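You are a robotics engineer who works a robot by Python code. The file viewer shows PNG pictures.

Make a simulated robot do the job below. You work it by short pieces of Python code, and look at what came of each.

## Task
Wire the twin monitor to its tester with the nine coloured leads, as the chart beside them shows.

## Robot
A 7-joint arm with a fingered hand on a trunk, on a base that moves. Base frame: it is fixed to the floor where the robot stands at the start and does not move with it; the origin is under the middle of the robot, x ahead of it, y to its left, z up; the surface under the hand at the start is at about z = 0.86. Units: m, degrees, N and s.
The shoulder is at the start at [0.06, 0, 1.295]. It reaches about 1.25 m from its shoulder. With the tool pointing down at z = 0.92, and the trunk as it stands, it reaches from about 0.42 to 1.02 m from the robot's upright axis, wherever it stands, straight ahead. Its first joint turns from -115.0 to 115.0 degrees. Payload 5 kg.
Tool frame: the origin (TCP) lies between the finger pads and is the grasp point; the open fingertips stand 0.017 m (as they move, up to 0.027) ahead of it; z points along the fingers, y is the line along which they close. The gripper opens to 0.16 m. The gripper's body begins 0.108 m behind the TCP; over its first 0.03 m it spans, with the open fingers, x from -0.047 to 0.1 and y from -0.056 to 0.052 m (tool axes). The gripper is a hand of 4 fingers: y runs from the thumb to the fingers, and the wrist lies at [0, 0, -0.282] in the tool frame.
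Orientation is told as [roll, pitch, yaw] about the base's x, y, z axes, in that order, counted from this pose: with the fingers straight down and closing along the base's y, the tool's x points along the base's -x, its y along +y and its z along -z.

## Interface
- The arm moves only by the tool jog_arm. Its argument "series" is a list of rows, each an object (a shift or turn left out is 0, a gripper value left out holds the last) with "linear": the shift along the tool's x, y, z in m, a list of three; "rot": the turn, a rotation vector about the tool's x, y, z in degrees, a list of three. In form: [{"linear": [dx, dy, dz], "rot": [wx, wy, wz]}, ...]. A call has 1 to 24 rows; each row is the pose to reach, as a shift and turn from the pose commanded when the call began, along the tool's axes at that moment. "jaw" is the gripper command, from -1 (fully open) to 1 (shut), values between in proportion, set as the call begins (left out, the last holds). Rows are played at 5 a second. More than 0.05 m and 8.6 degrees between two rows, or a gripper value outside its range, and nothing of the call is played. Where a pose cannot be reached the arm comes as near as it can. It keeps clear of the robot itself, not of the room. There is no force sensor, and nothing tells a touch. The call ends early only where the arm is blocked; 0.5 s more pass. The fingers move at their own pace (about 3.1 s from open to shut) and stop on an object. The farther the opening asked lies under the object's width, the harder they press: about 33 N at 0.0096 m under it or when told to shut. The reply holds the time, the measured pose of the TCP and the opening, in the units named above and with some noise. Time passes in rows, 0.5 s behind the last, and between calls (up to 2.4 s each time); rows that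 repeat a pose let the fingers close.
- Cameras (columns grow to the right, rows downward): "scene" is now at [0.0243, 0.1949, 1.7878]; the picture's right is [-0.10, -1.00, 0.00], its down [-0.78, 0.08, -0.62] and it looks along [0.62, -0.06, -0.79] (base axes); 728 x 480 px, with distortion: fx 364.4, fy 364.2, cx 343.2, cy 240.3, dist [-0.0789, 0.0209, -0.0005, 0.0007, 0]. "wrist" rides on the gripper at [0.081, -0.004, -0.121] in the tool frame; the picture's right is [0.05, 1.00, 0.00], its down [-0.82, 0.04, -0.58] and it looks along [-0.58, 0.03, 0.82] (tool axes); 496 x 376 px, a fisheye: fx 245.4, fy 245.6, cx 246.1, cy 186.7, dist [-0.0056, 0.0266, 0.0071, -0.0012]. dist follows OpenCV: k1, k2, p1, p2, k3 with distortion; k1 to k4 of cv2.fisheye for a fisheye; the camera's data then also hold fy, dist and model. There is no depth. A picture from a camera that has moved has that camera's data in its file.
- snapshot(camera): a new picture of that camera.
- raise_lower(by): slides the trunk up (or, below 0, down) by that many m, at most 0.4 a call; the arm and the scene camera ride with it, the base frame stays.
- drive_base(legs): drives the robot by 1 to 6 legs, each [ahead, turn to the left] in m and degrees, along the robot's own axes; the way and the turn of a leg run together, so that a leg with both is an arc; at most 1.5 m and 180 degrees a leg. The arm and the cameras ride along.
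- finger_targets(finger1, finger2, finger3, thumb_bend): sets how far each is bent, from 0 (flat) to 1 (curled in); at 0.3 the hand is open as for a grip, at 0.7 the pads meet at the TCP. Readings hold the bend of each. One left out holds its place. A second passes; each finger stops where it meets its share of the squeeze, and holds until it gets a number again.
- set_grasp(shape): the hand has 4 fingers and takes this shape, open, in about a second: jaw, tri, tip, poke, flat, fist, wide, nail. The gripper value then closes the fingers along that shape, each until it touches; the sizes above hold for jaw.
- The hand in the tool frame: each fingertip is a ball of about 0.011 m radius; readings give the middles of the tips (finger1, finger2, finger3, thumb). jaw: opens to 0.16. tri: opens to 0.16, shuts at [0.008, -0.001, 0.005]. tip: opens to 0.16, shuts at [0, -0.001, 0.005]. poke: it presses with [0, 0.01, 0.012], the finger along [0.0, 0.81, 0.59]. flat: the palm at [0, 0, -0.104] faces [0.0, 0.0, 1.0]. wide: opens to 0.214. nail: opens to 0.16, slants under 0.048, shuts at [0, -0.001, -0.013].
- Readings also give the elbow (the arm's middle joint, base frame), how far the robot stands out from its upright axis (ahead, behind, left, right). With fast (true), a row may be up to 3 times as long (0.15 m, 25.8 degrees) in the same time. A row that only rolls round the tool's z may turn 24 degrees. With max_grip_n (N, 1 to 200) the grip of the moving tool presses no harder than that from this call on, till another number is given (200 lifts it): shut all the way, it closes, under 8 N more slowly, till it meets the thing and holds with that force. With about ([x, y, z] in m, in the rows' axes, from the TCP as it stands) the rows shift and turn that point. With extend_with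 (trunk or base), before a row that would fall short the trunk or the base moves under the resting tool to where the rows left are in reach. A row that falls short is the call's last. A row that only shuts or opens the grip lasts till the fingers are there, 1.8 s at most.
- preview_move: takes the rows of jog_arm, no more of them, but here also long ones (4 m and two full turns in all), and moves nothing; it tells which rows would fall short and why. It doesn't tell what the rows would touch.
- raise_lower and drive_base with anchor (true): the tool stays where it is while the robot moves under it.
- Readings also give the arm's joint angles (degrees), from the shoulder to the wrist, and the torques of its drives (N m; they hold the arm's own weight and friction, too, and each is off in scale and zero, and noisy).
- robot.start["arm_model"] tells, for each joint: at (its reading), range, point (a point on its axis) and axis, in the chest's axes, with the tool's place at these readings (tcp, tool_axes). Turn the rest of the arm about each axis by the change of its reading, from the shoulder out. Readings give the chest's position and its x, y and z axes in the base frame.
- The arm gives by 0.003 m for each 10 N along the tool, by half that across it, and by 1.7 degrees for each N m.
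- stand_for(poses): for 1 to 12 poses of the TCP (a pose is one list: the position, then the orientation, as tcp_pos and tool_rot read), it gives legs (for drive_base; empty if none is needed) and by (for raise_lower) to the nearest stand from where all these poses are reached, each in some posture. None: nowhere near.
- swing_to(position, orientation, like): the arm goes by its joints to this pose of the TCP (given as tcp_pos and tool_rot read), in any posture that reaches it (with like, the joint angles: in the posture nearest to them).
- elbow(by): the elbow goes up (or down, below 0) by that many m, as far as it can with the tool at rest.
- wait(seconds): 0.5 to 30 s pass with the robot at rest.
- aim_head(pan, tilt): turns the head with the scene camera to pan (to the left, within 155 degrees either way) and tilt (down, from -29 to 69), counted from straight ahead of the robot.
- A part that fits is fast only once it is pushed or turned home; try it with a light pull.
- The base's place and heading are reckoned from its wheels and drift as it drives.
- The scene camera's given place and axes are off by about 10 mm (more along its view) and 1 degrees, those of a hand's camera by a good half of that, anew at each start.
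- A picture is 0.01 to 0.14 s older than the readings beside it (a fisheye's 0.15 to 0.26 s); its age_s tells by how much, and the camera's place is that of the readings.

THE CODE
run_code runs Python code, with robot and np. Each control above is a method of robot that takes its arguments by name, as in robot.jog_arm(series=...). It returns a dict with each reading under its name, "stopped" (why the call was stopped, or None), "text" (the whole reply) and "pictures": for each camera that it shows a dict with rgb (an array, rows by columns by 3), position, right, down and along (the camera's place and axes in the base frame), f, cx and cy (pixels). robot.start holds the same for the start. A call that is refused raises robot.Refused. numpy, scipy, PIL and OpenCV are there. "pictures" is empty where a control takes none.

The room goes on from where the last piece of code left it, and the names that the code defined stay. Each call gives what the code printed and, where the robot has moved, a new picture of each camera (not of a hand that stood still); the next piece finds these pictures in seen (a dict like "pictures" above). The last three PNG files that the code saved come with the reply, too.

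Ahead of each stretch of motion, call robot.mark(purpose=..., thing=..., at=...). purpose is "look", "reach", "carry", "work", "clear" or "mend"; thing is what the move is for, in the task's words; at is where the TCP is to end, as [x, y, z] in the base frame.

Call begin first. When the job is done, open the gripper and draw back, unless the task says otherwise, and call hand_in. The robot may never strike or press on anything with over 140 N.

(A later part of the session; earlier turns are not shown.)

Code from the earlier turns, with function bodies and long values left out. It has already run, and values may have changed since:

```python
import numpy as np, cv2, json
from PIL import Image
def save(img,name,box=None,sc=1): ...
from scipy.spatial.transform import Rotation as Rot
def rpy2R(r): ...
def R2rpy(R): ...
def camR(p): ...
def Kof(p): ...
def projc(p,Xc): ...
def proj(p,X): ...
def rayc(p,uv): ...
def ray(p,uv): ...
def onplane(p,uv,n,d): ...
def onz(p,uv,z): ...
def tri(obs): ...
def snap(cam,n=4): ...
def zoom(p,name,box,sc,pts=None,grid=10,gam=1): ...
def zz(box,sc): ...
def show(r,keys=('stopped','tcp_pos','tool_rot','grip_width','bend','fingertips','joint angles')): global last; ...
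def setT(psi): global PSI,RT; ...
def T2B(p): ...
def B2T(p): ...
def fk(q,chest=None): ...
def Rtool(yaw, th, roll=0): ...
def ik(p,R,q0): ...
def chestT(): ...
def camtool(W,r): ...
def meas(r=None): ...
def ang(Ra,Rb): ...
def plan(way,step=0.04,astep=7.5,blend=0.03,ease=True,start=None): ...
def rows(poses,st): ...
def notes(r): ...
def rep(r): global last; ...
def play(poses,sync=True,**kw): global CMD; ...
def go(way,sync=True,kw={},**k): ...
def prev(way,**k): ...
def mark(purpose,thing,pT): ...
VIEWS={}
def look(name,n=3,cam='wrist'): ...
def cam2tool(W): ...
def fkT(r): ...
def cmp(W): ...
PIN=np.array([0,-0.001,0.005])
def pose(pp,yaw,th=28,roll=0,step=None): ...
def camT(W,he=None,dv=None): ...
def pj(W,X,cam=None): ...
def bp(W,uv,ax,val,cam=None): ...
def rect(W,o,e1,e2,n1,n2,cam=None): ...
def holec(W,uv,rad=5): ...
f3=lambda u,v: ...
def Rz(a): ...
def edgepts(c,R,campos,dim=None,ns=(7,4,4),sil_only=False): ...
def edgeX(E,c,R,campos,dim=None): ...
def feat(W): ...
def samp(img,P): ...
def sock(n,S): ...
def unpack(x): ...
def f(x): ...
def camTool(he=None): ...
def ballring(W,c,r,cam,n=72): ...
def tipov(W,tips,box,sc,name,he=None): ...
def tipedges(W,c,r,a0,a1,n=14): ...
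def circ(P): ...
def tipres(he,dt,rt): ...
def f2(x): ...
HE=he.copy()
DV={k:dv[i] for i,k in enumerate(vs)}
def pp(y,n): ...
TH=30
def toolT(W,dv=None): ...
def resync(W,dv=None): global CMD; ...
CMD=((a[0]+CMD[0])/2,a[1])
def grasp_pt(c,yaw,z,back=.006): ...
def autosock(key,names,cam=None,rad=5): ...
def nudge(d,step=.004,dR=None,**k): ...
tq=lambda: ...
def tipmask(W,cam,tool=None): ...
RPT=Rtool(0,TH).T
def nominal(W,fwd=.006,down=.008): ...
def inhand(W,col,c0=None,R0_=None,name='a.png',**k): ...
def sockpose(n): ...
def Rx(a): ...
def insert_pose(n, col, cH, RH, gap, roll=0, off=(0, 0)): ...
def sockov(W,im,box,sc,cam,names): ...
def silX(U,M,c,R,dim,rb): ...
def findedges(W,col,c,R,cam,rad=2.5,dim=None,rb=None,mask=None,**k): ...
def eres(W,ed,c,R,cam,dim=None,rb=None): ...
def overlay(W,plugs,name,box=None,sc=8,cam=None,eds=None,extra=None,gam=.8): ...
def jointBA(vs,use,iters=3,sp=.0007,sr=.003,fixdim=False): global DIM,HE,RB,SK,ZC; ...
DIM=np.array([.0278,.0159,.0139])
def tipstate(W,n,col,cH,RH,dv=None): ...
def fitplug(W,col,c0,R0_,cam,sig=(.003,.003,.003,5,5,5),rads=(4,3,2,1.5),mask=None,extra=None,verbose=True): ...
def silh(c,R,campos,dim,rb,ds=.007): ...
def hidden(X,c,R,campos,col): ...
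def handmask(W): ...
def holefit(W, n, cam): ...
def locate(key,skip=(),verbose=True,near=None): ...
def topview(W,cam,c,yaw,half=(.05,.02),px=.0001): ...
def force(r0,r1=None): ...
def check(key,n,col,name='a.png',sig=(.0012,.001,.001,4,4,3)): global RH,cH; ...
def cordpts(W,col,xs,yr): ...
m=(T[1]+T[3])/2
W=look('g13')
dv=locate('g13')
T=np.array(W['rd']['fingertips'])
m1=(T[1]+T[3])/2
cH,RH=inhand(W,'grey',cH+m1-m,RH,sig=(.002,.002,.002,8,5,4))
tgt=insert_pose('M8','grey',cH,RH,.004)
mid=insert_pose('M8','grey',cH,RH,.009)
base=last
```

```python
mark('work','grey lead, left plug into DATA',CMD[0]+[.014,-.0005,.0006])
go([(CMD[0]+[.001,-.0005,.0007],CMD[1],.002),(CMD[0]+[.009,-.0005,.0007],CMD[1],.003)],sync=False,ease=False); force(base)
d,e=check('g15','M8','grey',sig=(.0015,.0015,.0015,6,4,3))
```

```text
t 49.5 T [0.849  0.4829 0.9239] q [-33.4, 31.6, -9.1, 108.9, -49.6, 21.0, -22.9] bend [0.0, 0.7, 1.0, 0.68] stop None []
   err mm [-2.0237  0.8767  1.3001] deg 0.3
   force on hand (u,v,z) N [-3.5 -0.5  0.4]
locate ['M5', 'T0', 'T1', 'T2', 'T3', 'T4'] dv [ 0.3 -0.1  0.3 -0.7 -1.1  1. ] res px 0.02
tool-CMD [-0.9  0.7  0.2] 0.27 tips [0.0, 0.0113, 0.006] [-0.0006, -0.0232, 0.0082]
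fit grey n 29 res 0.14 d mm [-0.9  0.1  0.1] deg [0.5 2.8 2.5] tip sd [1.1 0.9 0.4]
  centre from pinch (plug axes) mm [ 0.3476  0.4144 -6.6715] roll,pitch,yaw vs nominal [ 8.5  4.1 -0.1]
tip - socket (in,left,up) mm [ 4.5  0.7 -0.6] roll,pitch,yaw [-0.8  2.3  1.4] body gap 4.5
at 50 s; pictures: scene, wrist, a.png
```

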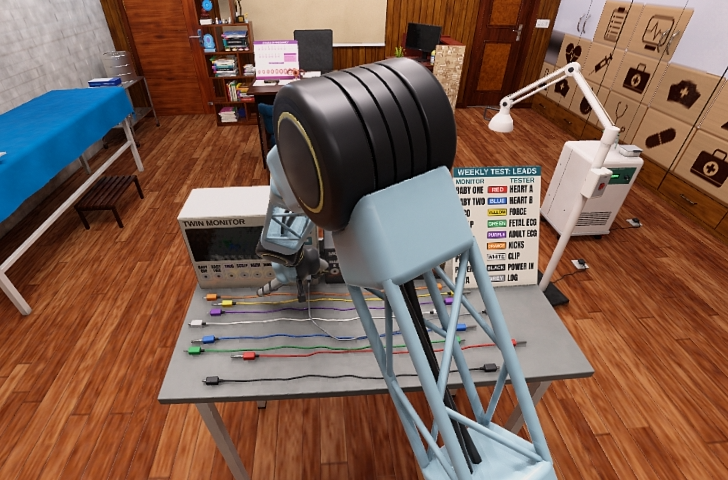

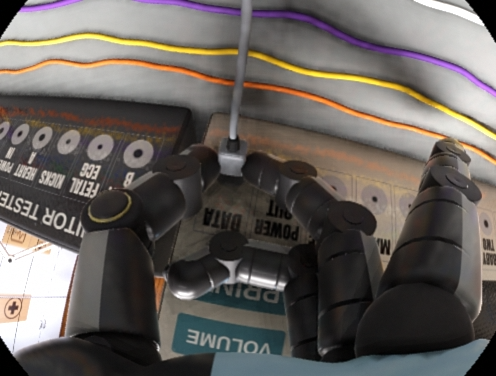

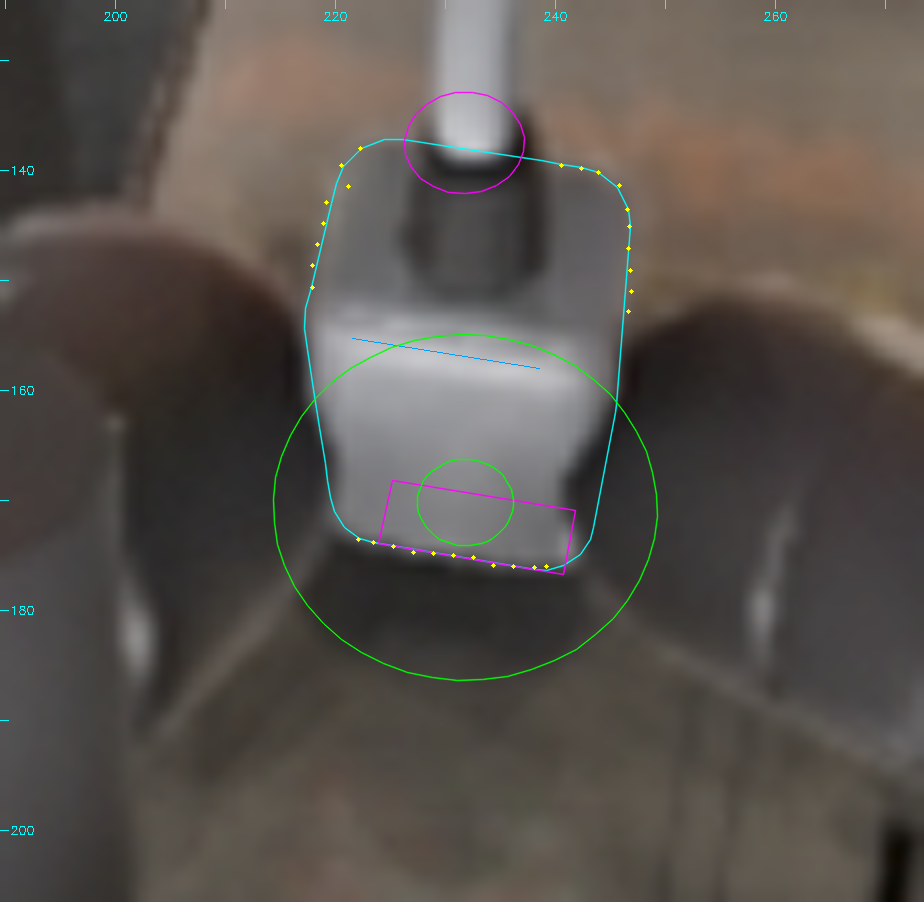

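```python
go([(CMD[0]+[.008,0,0],CMD[1],.002)],sync=False,ease=False); force(base)
d,e=check('g16','M8','grey',sig=(.0015,.0015,.0015,6,4,3))
```

```text
t 50.7 T [0.854  0.4824 0.9242] q [-32.7, 32.0, -8.4, 107.9, -48.8, 21.7, -23.7] bend [0.0, 0.7, 1.0, 0.68] stop None []
   err mm [-4.9802  0.2909  1.6001] deg 0.51
   force on hand (u,v,z) N [-13.7  -1.9   2.8]
locate ['M5', 'T0', 'T1', 'T2', 'T3', 'T4'] dv [ 0.7  0.3  0.3  0.  -1.8  2.5] res px 0.02
tool-CMD [-3.9  0.3  0.4] 0.43 tips [0.0002, 0.0097, 0.0055] [-0.0006, -0.0232, 0.0082]
fit grey n 32 res 0.15 d mm [-2.  -0.  -0.9] deg [ 3.6 -1.4  1.1] tip sd [1.1 0.6 0.4]
  centre from pinch (plug axes) mm [-1.6263  0.7079 -7.8861] roll,pitch,yaw vs nominal [12.1  2.5  0.8]
tip - socket (in,left,up) mm [ 7.4  0.6 -0.7] roll,pitch,yaw [2.7 1.1 2.2] body gap 1.6
at 51 s; pictures: scene, wrist, a.png
```

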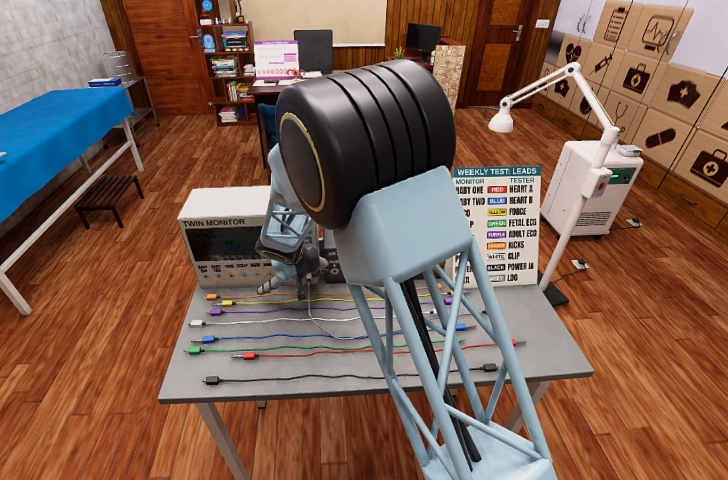

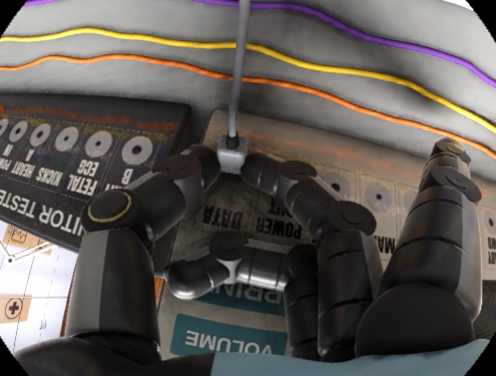

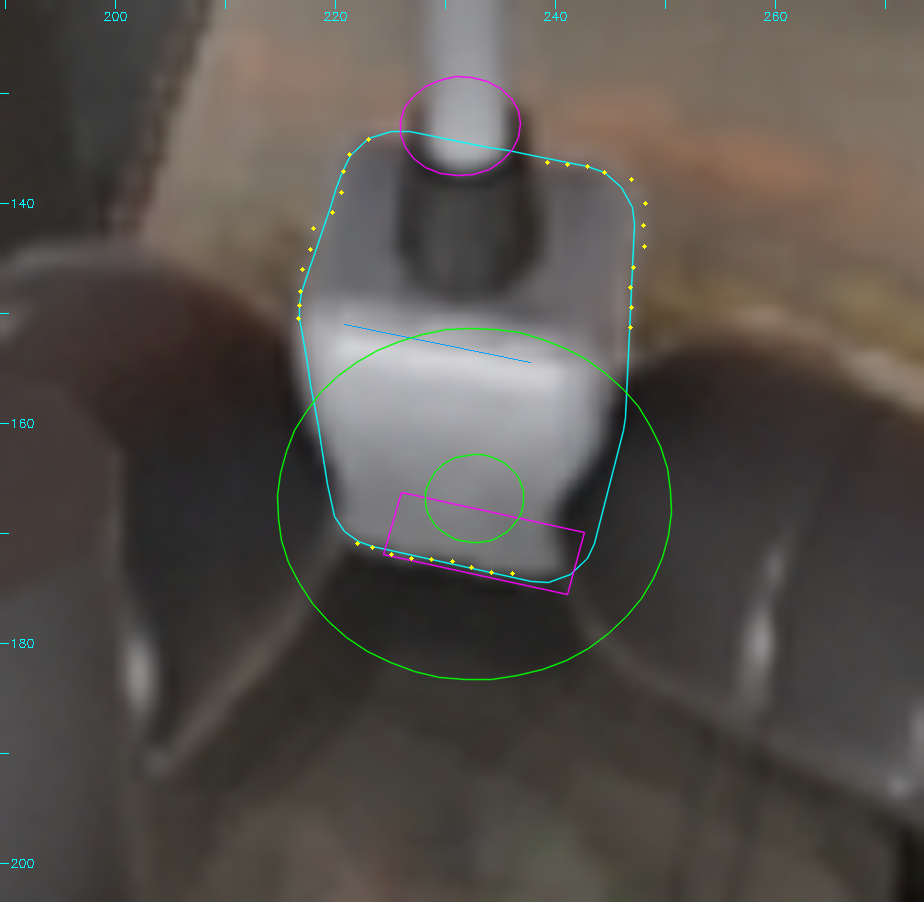

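```python
def seated(key,n,col,roll=0,name='a.png',gap0=.001,mask=True,sig=(.004,.00025,.00025,5,1,1)):
    W=VIEWS[key]; cam=camT(W,HE,DV[key]); s,Rs_=sockpose(n); c0=s-Rs_[:,0]*(DIM[0]/2+gap0)
    c,R,ed=fitplug(W,col,c0,Rs_@Rx(roll),cam,sig=sig,mask=tipmask(W,None) if mask else None)
    d=Rs_.T@(c-s); print('  ',key,n,col,'gap mm',round(-(d[0]+DIM[0]/2)*1000,1),'off',(d[1:]*1000).round(1),'rpy',Rot.from_matrix(Rs_.T@R).as_euler('xyz',degrees=True).round(1))
    if name: overlay(W,[(col,c,R)],name,None,11,cam,[ed],extra=(cam,[n]),gam=.7)
    return -(d[0]+DIM[0]/2)
seated('g15','M8','grey',gap0=.005,name=None); seated('g16','M8','grey')
```

```text
fit grey n 31 res 0.15 d mm [ 1.1 -0.1 -0. ] deg [-0.7  1.4  0.6] tip sd [0.4 0.4 0.2]
   g15 M8 grey gap mm 3.9 off [-0.1 -0. ] rpy [-0.6  1.5  0.6]
fit grey n 32 res 0.24 d mm [-1.3 -0.3  0. ] deg [2.6 1.  1. ] tip sd [0.4 0.4 0.3]
   g16 M8 grey gap mm 2.3 off [-0.3  0. ] rpy [2.6 1.  1. ]
at 51 s; pictures: a.png
```

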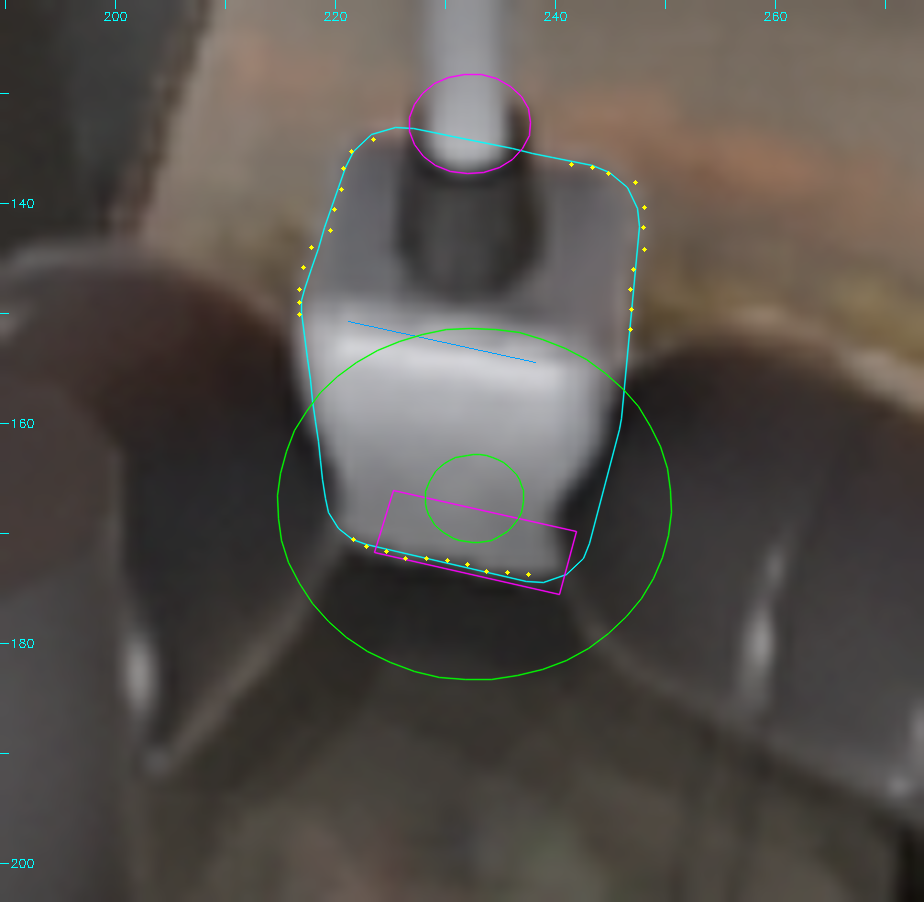

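```python
go([(CMD[0]+[-.0035,0,0],CMD[1],.002)],sync=False,ease=False,kw=dict(max_grip_n=200)); force(base)
r=robot.finger_targets(finger2=.655,thumb_bend=.63); rep(r); print(r['fingertips'])
W=look('g17'); dv=locate('g17',skip=['M8']); seated('g17','M8','grey'); a=toolT(W,dv); print('tool-CMD',((a[0]-CMD[0])*1000).round(1),'pinch-socket',(a[0]+a[1]@PIN-sockpose('M8')[0])*1000)
```

```text
t 51.5 T [0.8538 0.4825 0.9241] q [-33.0, 31.9, -8.8, 108.2, -49.2, 21.3, -23.3] bend [0.0, 0.7, 1.0, 0.68] stop None []
   err mm [-1.7468  0.3853  1.5001] deg 0.2
   force on hand (u,v,z) N [-5.4 -1.5  2.5]
t 52.7 T [0.855  0.4831 0.9247] q [-33.0, 31.9, -8.9, 108.2, -49.4, 21.2, -23.3] bend [0.0, 0.65, 1.0, 0.62] stop None []
[[0.0292, 0.1243, -0.0153], [0.0, 0.0208, 0.0055], [-0.0294, -0.0252, -0.0527], [0.0, -0.0327, 0.0081]]
locate ['M5', 'T0', 'T1', 'T2', 'T3', 'T4'] dv [-0.8 -0.2 -0.3  0.4  1.8  0.2] res px 0.06
fit grey n 56 res 0.17 d mm [-1.4 -0.1  0. ] deg [3.  0.8 0.1] tip sd [0.4 0.1 0.2]
   g17 M8 grey gap mm 2.4 off [-0.1  0. ] rpy [3.  0.8 0.1]
tool-CMD [0.5 1.3 0.3] pinch-socket [-13.9654   5.6947   7.8797]
at 53 s; pictures: scene, wrist, a.png
```

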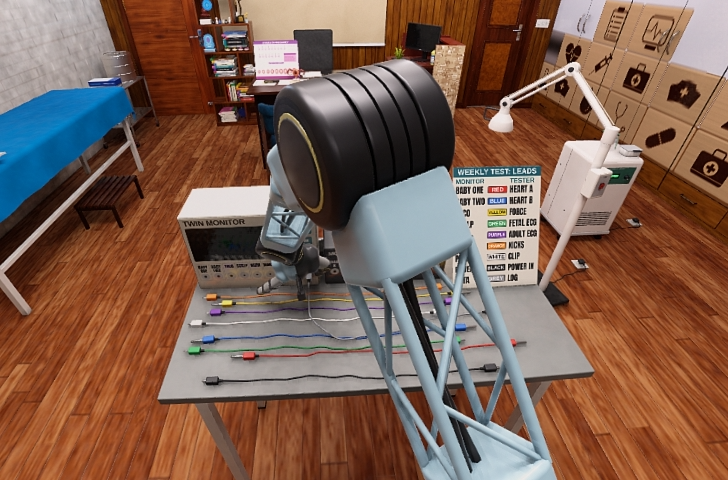

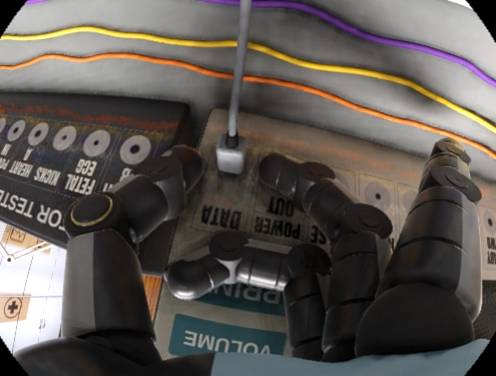

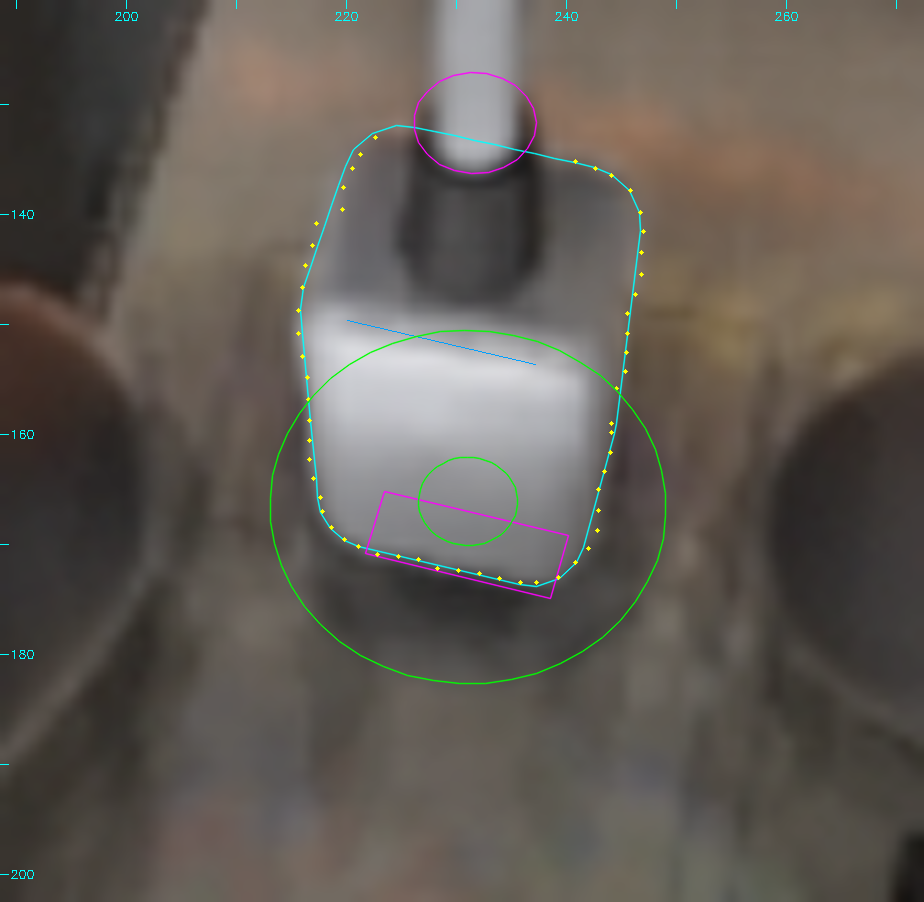

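```python
resync(W,dv); s,Rs_=sockpose('M8')
p=pose(s+[-.0235,.002,.002],-.5,TH,-2,step=.005)
go([p],sync=False); base=last
r=robot.finger_targets(finger2=.72,thumb_bend=.72); rep(r); print(r['fingertips']); force(base)
W=look('g18'); dv=locate('g18',skip=['M8']); seated('g18','M8','grey',gap0=.002,name='b.png'); a=toolT(W,dv); print('tool-CMD',((a[0]-CMD[0])*1000).round(1))
go([(CMD[0]+[.009,0,0],CMD[1],.002)],sync=False,ease=False); force(base)
W=look('g19'); dv=locate('g19',skip=['M8']); seated('g19','M8','grey'); a=toolT(W,dv); print('tool-CMD',((a[0]-CMD[0])*1000).round(1),last['fingertips'])
```

```text
t 53.8 T [0.8451 0.4807 0.9169] q [-27.4, 30.5, -4.6, 110.4, -44.7, 16.4, -25.4] bend [0.0, 0.65, 1.0, 0.63] stop None []
   err mm [-1.615   1.5338 -0.346 ] deg 0.44
t 55.1 T [0.8469 0.4745 0.9183] q [-27.3, 30.5, -4.9, 110.5, -44.6, 16.5, -24.9] bend [0.0, 0.64, 1.0, 0.71] stop None []
[[0.0292, 0.1243, -0.0153], [-0.0007, 0.0214, 0.0082], [-0.0294, -0.0252, -0.0527], [0.0002, -0.0112, 0.0037]]
   force on hand (u,v,z) N [ -2.8 -11.6   2.3]
locate ['M5', 'T0', 'T1', 'T2', 'T3', 'T4'] dv [-0.3 -0.7 -0.4 -2.3  1.6 -0.6] res px 0.04
fit grey n 22 res 0.2 d mm [-1.4  0.2 -0.1] deg [3.  0.7 0.6] tip sd [0.5 0.4 0.3]
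   g18 M8 grey gap mm 3.4 off [ 0.2 -0.1] rpy [3.  0.7 0.6]
tool-CMD [ 0.9 -4.2 -1. ]
t 56.4 T [0.8473 0.4745 0.9175] q [-25.9, 30.7, -3.4, 109.9, -43.7, 17.1, -26.5] bend [0.0, 0.64, 1.0, 0.7] stop None []
   err mm [-8.4054 -4.7246  0.254 ] deg 0.32
   force on hand (u,v,z) N [-25.  -16.4   5.5]
locate ['M5', 'T0', 'T1', 'T2', 'T3', 'T4'] dv [-0.4 -0.6 -1.2  0.2  3.8  1.4] res px 0.07
fit grey n 22 res 0.21 d mm [-1.7  0.1 -0. ] deg [ 2.6  0.4 -0.2] tip sd [0.5 0.5 0.3]
   g19 M8 grey gap mm 2.7 off [ 0.1 -0. ] rpy [ 2.6  0.4 -0.2]
tool-CMD [-6.9 -4.8 -0.7] [[0.0292, 0.1243, -0.0153], [-0.0001, 0.0222, 0.008], [-0.0294, -0.0252, -0.0527], [0.0002, -0.0116, 0.0038]]
at 56 s; pictures: scene, wrist, b.png, a.png
```

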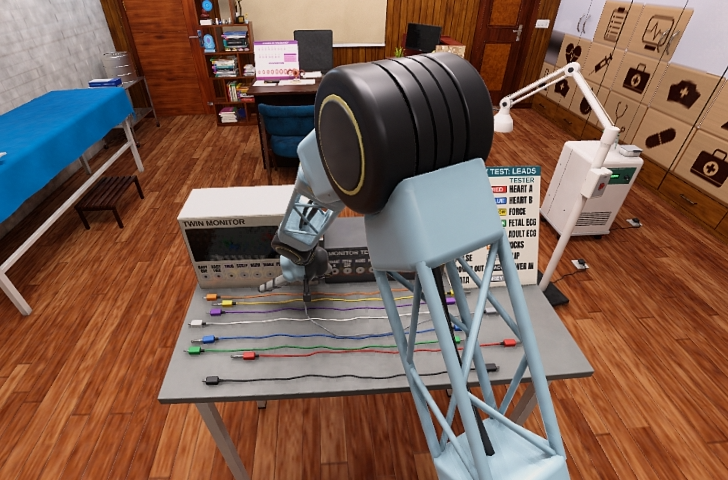

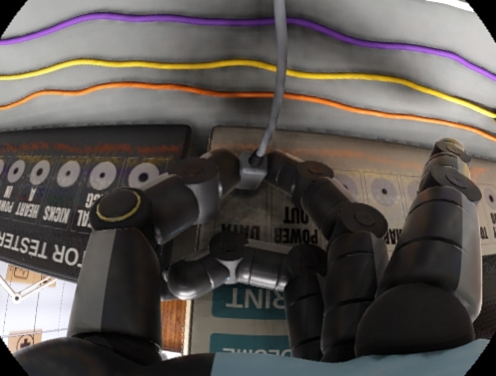

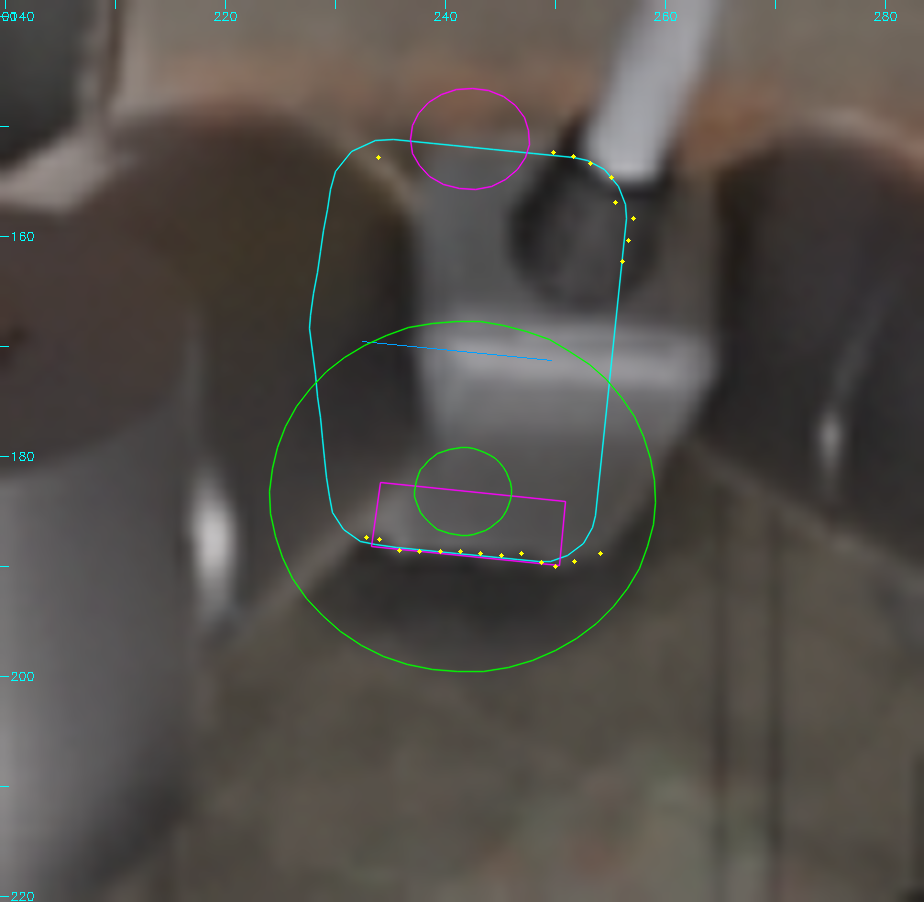

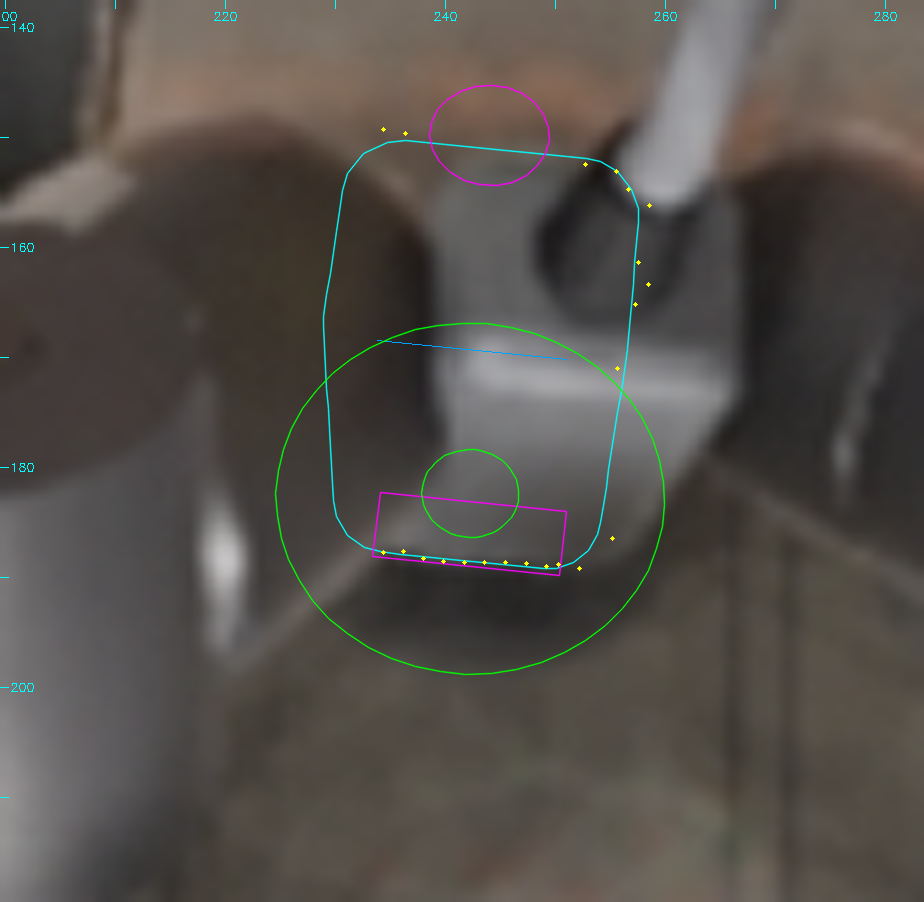

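```python
go([(CMD[0]+[-.003,-.010,0],CMD[1],.003)],sync=False,ease=False); force(base)
W=look('g20'); dv=locate('g20',skip=['M8']); seated('g20','M8','grey',sig=(.004,.001,.0004,5,2,4)); a=toolT(W,dv); print('tool-CMD',((a[0]-CMD[0])*1000).round(1),last['fingertips'])
```

```text
t 57.4 T [0.8486 0.4726 0.9183] q [-25.7, 30.5, -3.7, 110.5, -44.1, 16.1, -26.6] bend [0.0, 0.63, 1.0, 0.7] stop None []
   err mm [-4.0542  3.3716  1.054 ] deg 0.36
   force on hand (u,v,z) N [-9.4  1.1  0.8]
locate ['M5', 'T0', 'T1', 'T2', 'T3', 'T4'] dv [-0.3  0.4 -0.1 -1.1  0.9  0. ] res px 0.05
fit grey n 24 res 0.17 d mm [-1.7  0.9  0. ] deg [2.8 0.6 6.1] tip sd [0.7 0.4 0.3]
   g20 M8 grey gap mm 2.7 off [0.9 0. ] rpy [2.8 0.5 6.1]
tool-CMD [-3.3  3.1 -0.7] [[0.0292, 0.1243, -0.0153], [0.0003, 0.0238, 0.0087], [-0.0294, -0.0252, -0.0527], [-0.0003, -0.0094, 0.004]]
at 57 s; pictures: scene, wrist, a.png
```

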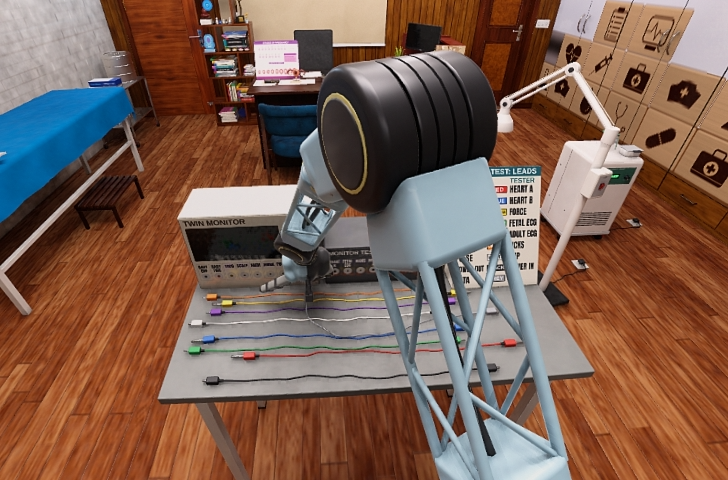

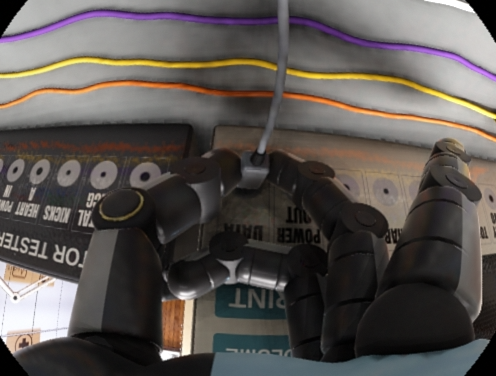

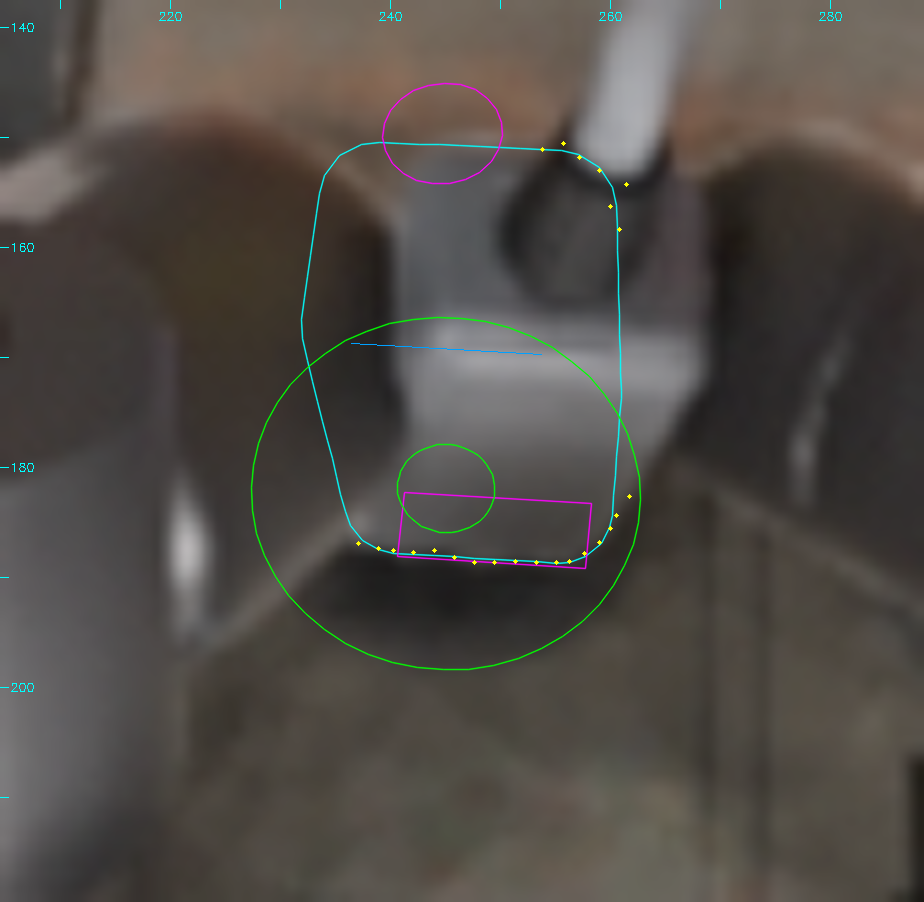

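```python
def freefit(key,n,col,gap,offl,yaw,roll=0,pitch=0,sig=(.002,.002,.0006,5,3,5),sc=7):
    W=VIEWS[key]; cam=camT(W,HE,DV[key]); s,Rs_=sockpose(n); c0=s+Rs_@[-(DIM[0]/2+gap),offl,0]
    c,R,ed=fitplug(W,col,c0,Rs_@Rot.from_euler('xyz',[roll,pitch,yaw],degrees=True).as_matrix(),cam,sig=sig,mask=tipmask(W,None),rads=(3,2,1.5))
    f=Rs_.T@(c+R[:,0]*DIM[0]/2-s); print('  ',key,'front face centre (in,left,up)',(f*1000).round(1),'rpy',Rot.from_matrix(Rs_.T@R).as_euler('xyz',degrees=True).round(1))
    return overlay(W,[(col,c,R)],None,(210,135,290,210),sc,cam,[ed],extra=(cam,[n]),gam=.6)
Image.fromarray(np.hstack([freefit(k,'M8','grey',.002,.0035,-10) for k in('g18','g19','g20')])).save('a.png')
```

```text
fit grey n 26 res 0.16 d mm [-1.4 -0.2  0. ] deg [-3.4  0.6  1.2] tip sd [0.9 0.5 0.4]
   g18 front face centre (in,left,up) [-3.6  1.4 -0.1] rpy [-3.4  0.6 -8.8]
fit grey n 28 res 0.07 d mm [-1.2  0.5  0. ] deg [-4.9 -1.   0.5] tip sd [0.9 0.5 0.4]
   g19 front face centre (in,left,up) [-3.3  1.9  0.3] rpy [-4.9 -1.  -9.5]
fit grey n 28 res 0.14 d mm [-0.7 -0.5  0.2] deg [-2.7  1.   2.3] tip sd [0.9 0.5 0.3]
   g20 front face centre (in,left,up) [-2.9  1.3 -0.1] rpy [-2.6  1.1 -7.7]
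at 57 s; pictures: a.png
```

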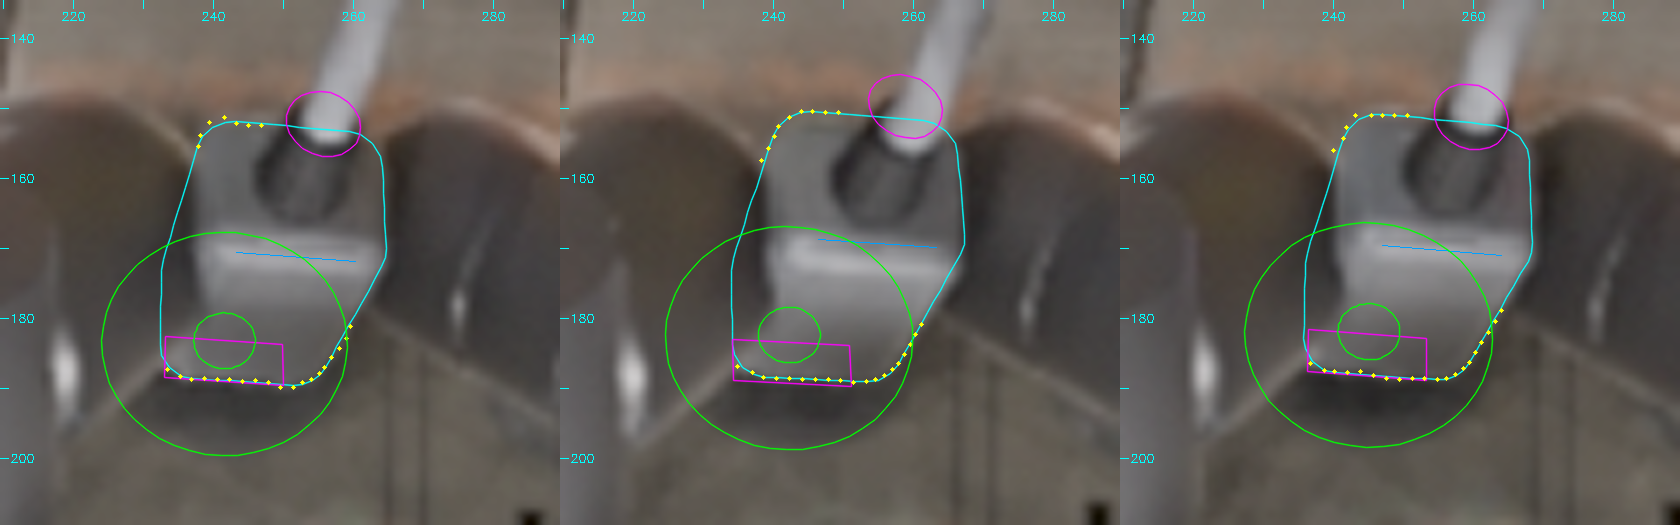

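```python
go([(CMD[0]+[-.003,.002,0],CMD[1],.003)],sync=False,ease=False); force(base)
r=robot.finger_targets(finger2=.61,thumb_bend=.655); rep(r); print(r['fingertips'])
W=look('g21'); dv=locate('g21',skip=['M8']); a=toolT(W,dv); print('tool-CMD',((a[0]-CMD[0])*1000).round(1),'pinch-socket',(a[0]+a[1]@PIN-sockpose('M8')[0])*1000)
Image.fromarray(np.hstack([freefit('g21','M8','grey',.0025,.003,-7,sc=10),freefit('g21','M8','grey',.0025,0,0,sc=10)])).save('a.png')
```

```text
t 58.2 T [0.8481 0.4728 0.9183] q [-26.2, 30.4, -4.2, 110.6, -44.3, 16.0, -26.1] bend [0.0, 0.63, 1.0, 0.7] stop None []
   err mm [-1.5874  1.5605  1.054 ] deg 0.37
   force on hand (u,v,z) N [-3.6 -1.1 -0.1]
t 59.3 T [0.8494 0.4736 0.9167] q [-26.4, 30.5, -4.4, 110.4, -44.5, 16.2, -26.0] bend [0.0, 0.61, 1.0, 0.65] stop None []
[[0.0292, 0.1243, -0.0153], [0.0001, 0.0289, 0.0067], [-0.0294, -0.0252, -0.0527], [-0.0001, -0.0232, 0.0048]]
locate ['M5', 'T1', 'T2', 'T3', 'T4'] dv [-0.  -0.6 -0.4 -1.7  1.1 -0.4] res px 0.05
tool-CMD [ 0.6  0.5 -1.1] pinch-socket [-19.9286  -5.5271   0.9382]
fit grey n 50 res 0.13 d mm [-1.7 -0.1  0.3] deg [-2.6 -0.1 -1.7] tip sd [0.7 0.2 0.3]
   g21 front face centre (in,left,up) [-4.3  1.   0.4] rpy [-2.6 -0.2 -8.7]
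fit grey n 41 res 0.16 d mm [-0.5  1.9  0.1] deg [ 1.8  1.6 -0.1] tip sd [0.8 0.3 0.3]
   g21 front face centre (in,left,up) [-3.   1.9 -0.3] rpy [ 1.8  1.6 -0. ]
at 59 s; pictures: scene, wrist, a.png
```

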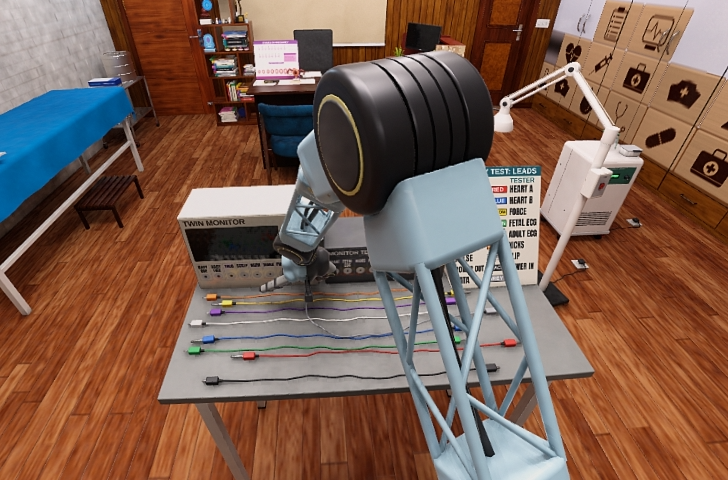

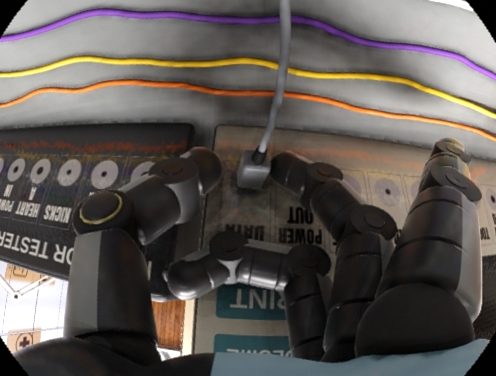

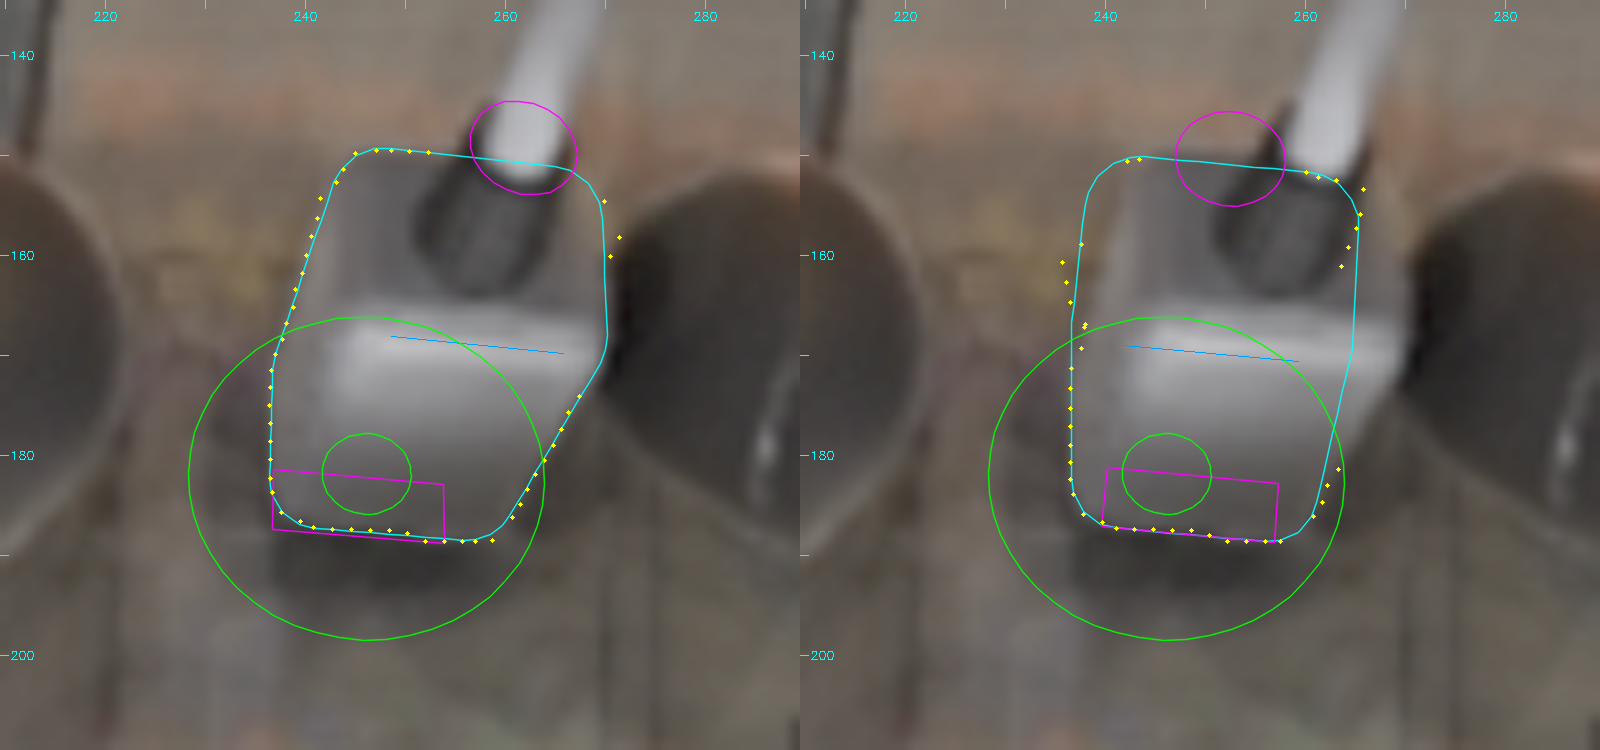

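```python
resync(W,dv); p0=CMD[0].copy()
go([(p0+[0,-.0052,0],CMD[1],.002),(p0+[0,.004,0],CMD[1],.004)],sync=False,ease=False); base=last
W=look('g22'); dv=locate('g22',skip=['M8']); a=toolT(W,dv); print('tool-CMD',((a[0]-CMD[0])*1000).round(1),'pinch-socket',(a[0]+a[1]@PIN-sockpose('M8')[0])*1000,last['fingertips'])
Image.fromarray(freefit('g22','M8','grey',.003,0,-1,sc=10)).save('a.png')
```

```text
t 60.8 T [0.8483 0.4745 0.9178] q [-26.7, 30.5, -4.4, 110.3, -44.4, 16.4, -25.8] bend [0.0, 0.61, 1.0, 0.65] stop None []
   err mm [-1.8892 -1.1378  1.6259] deg 0.13
locate ['M5', 'T1', 'T2', 'T3', 'T4'] dv [-0.8 -0.8  0.2 -0.9  0.3 -0.8] res px 0.1
tool-CMD [-0.7 -2.2  1.1] pinch-socket [-20.6644  -3.7518   1.9986] [[0.0292, 0.1243, -0.0153], [0.0001, 0.0289, 0.0067], [-0.0294, -0.0252, -0.0527], [-0.0001, -0.0232, 0.0048]]
fit grey n 43 res 0.23 d mm [-0.6  0.9  0.2] deg [6.5 0.9 7.7] tip sd [0.9 0.3 0.4]
   g22 front face centre (in,left,up) [-3.7  2.6  0.1] rpy [6.6 0.4 6.7]
at 61 s; pictures: scene, wrist, a.png
```

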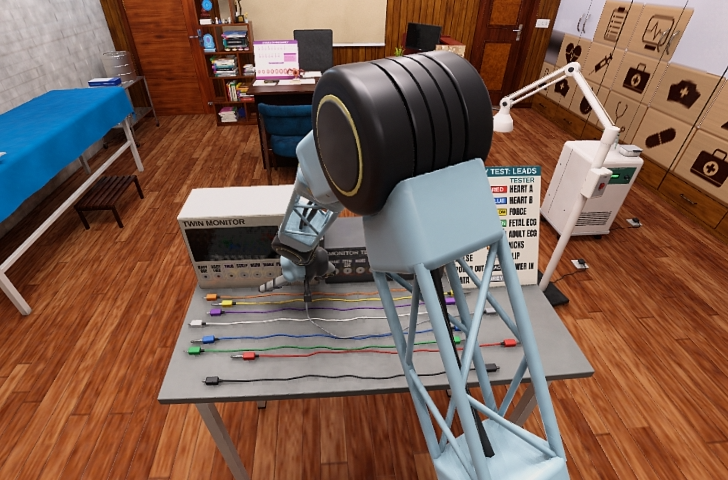

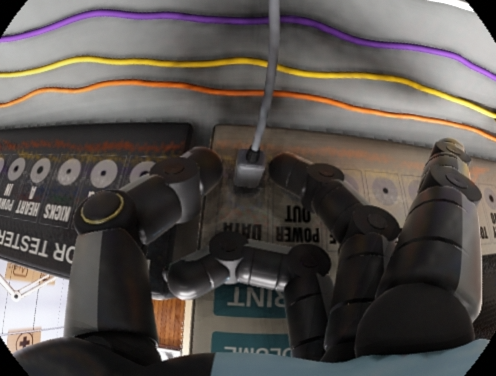

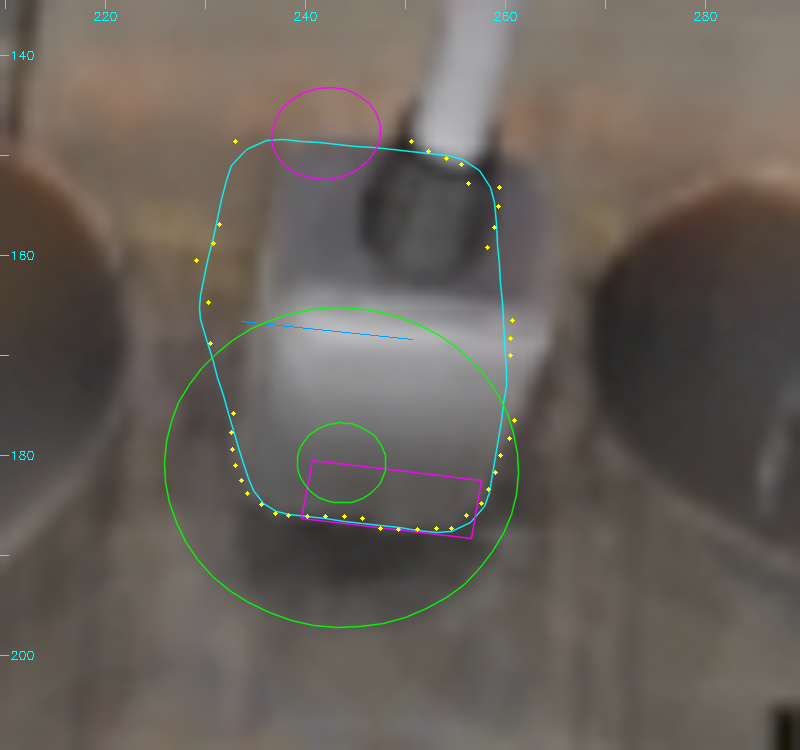

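```python
r=robot.finger_targets(finger2=.74,thumb_bend=.69); rep(r); print(r['fingertips']); force(base)
W=look('g23'); dv=locate('g23',skip=['M8']); a=toolT(W,dv); print('tool-CMD',((a[0]-CMD[0])*1000).round(1),'pinch-socket',(a[0]+a[1]@PIN-sockpose('M8')[0])*1000)
Image.fromarray(freefit('g23','M8','grey',.003,.001,-3,sc=10)).save('a.png')
```

```text
t 62.1 T [0.8485 0.4745 0.9174] q [-26.6, 30.6, -4.4, 110.3, -44.4, 16.4, -25.8] bend [0.0, 0.66, 1.0, 0.69] stop None []
[[0.0292, 0.1243, -0.0153], [-0.0003, 0.0192, 0.0055], [-0.0294, -0.0252, -0.0527], [-0.0001, -0.013, 0.0044]]
   force on hand (u,v,z) N [-0.6 -0.5 -0.2]
locate ['M5', 'T0', 'T1', 'T2', 'T3', 'T4'] dv [-0.7 -0.3 -0.1 -0.3  1.1  1.1] res px 0.07
tool-CMD [-0.6 -1.5  0.3] pinch-socket [-20.5449  -3.0076   1.1876]
fit grey n 26 res 0.18 d mm [-0.2 -0.5  0.1] deg [0.6 0.7 2.4] tip sd [0.9 0.4 0.3]
   g23 front face centre (in,left,up) [-3.2  0.3 -0.1] rpy [ 0.6  0.6 -0.6]
at 62 s; pictures: scene, wrist, a.png
```

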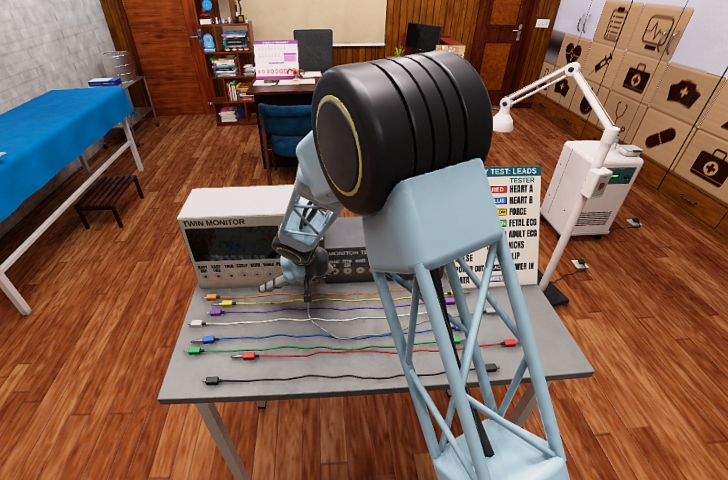

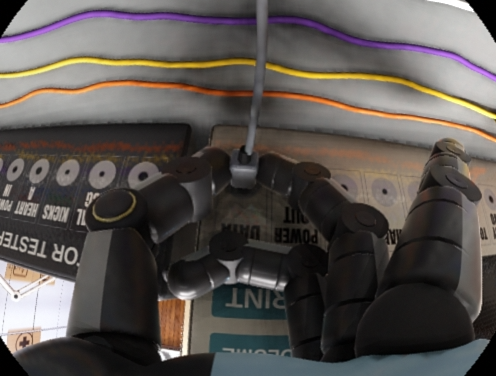

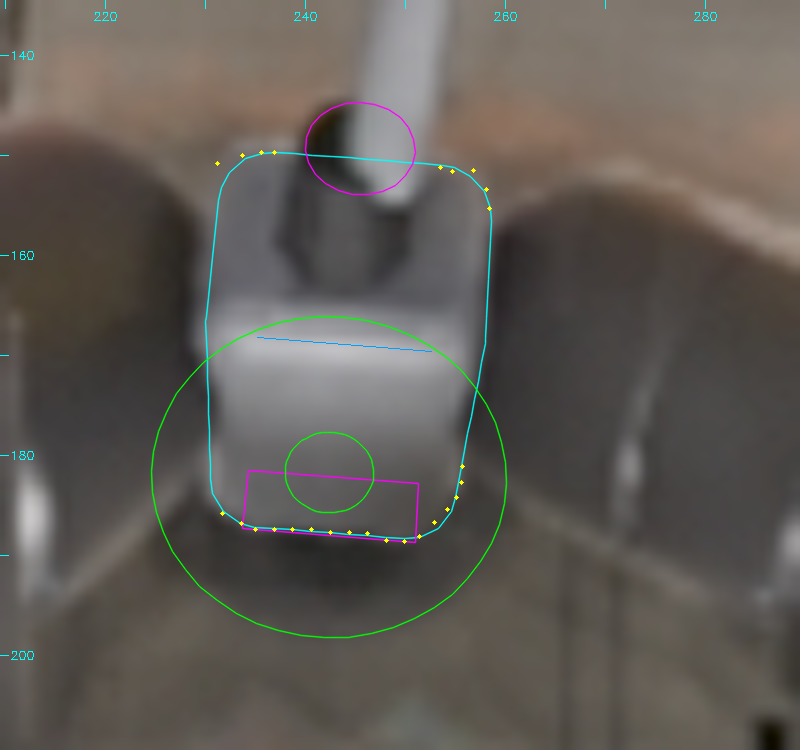

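```python
go([(CMD[0]+[.011,0,0],CMD[1],.0025)],sync=False,ease=False); force(base)
W=look('g24'); dv=locate('g24',skip=['M8']); a=toolT(W,dv); print('tool-CMD',((a[0]-CMD[0])*1000).round(1),'pinch-socket',(a[0]+a[1]@PIN-sockpose('M8')[0])*1000,last['fingertips'])
Image.fromarray(freefit('g24','M8','grey',.001,0,0,sc=10)).save('a.png')
```

```text
t 63.6 T [0.854  0.4758 0.9186] q [-26.6, 31.1, -4.6, 109.5, -44.6, 16.2, -25.8] bend [0.0, 0.68, 1.0, 0.7] stop None []
   err mm [-7.2751  0.0997  2.4259] deg 0.53
   force on hand (u,v,z) N [-17.9   0.5  -0.4]
locate ['M5', 'M6', 'T0', 'T1', 'T2', 'T3', 'T4'] dv [ 0.5  0.1 -0.5  0.3  0.8  1.1] res px 0.04
tool-CMD [-5.5  0.2  0.3] pinch-socket [-14.3344  -1.3442   1.2335] [[0.0292, 0.1243, -0.0153], [0.0005, 0.0159, 0.004], [-0.03, -0.0265, -0.0539], [0.0001, -0.0178, 0.0065]]
fit grey n 28 res 0.07 d mm [-1.  -0.5  0. ] deg [2.2 0.9 0.7] tip sd [0.9 0.3 0.3]
   g24 front face centre (in,left,up) [-2.  -0.3 -0.2] rpy [2.2 0.9 0.7]
at 64 s; pictures: scene, wrist, a.png
```

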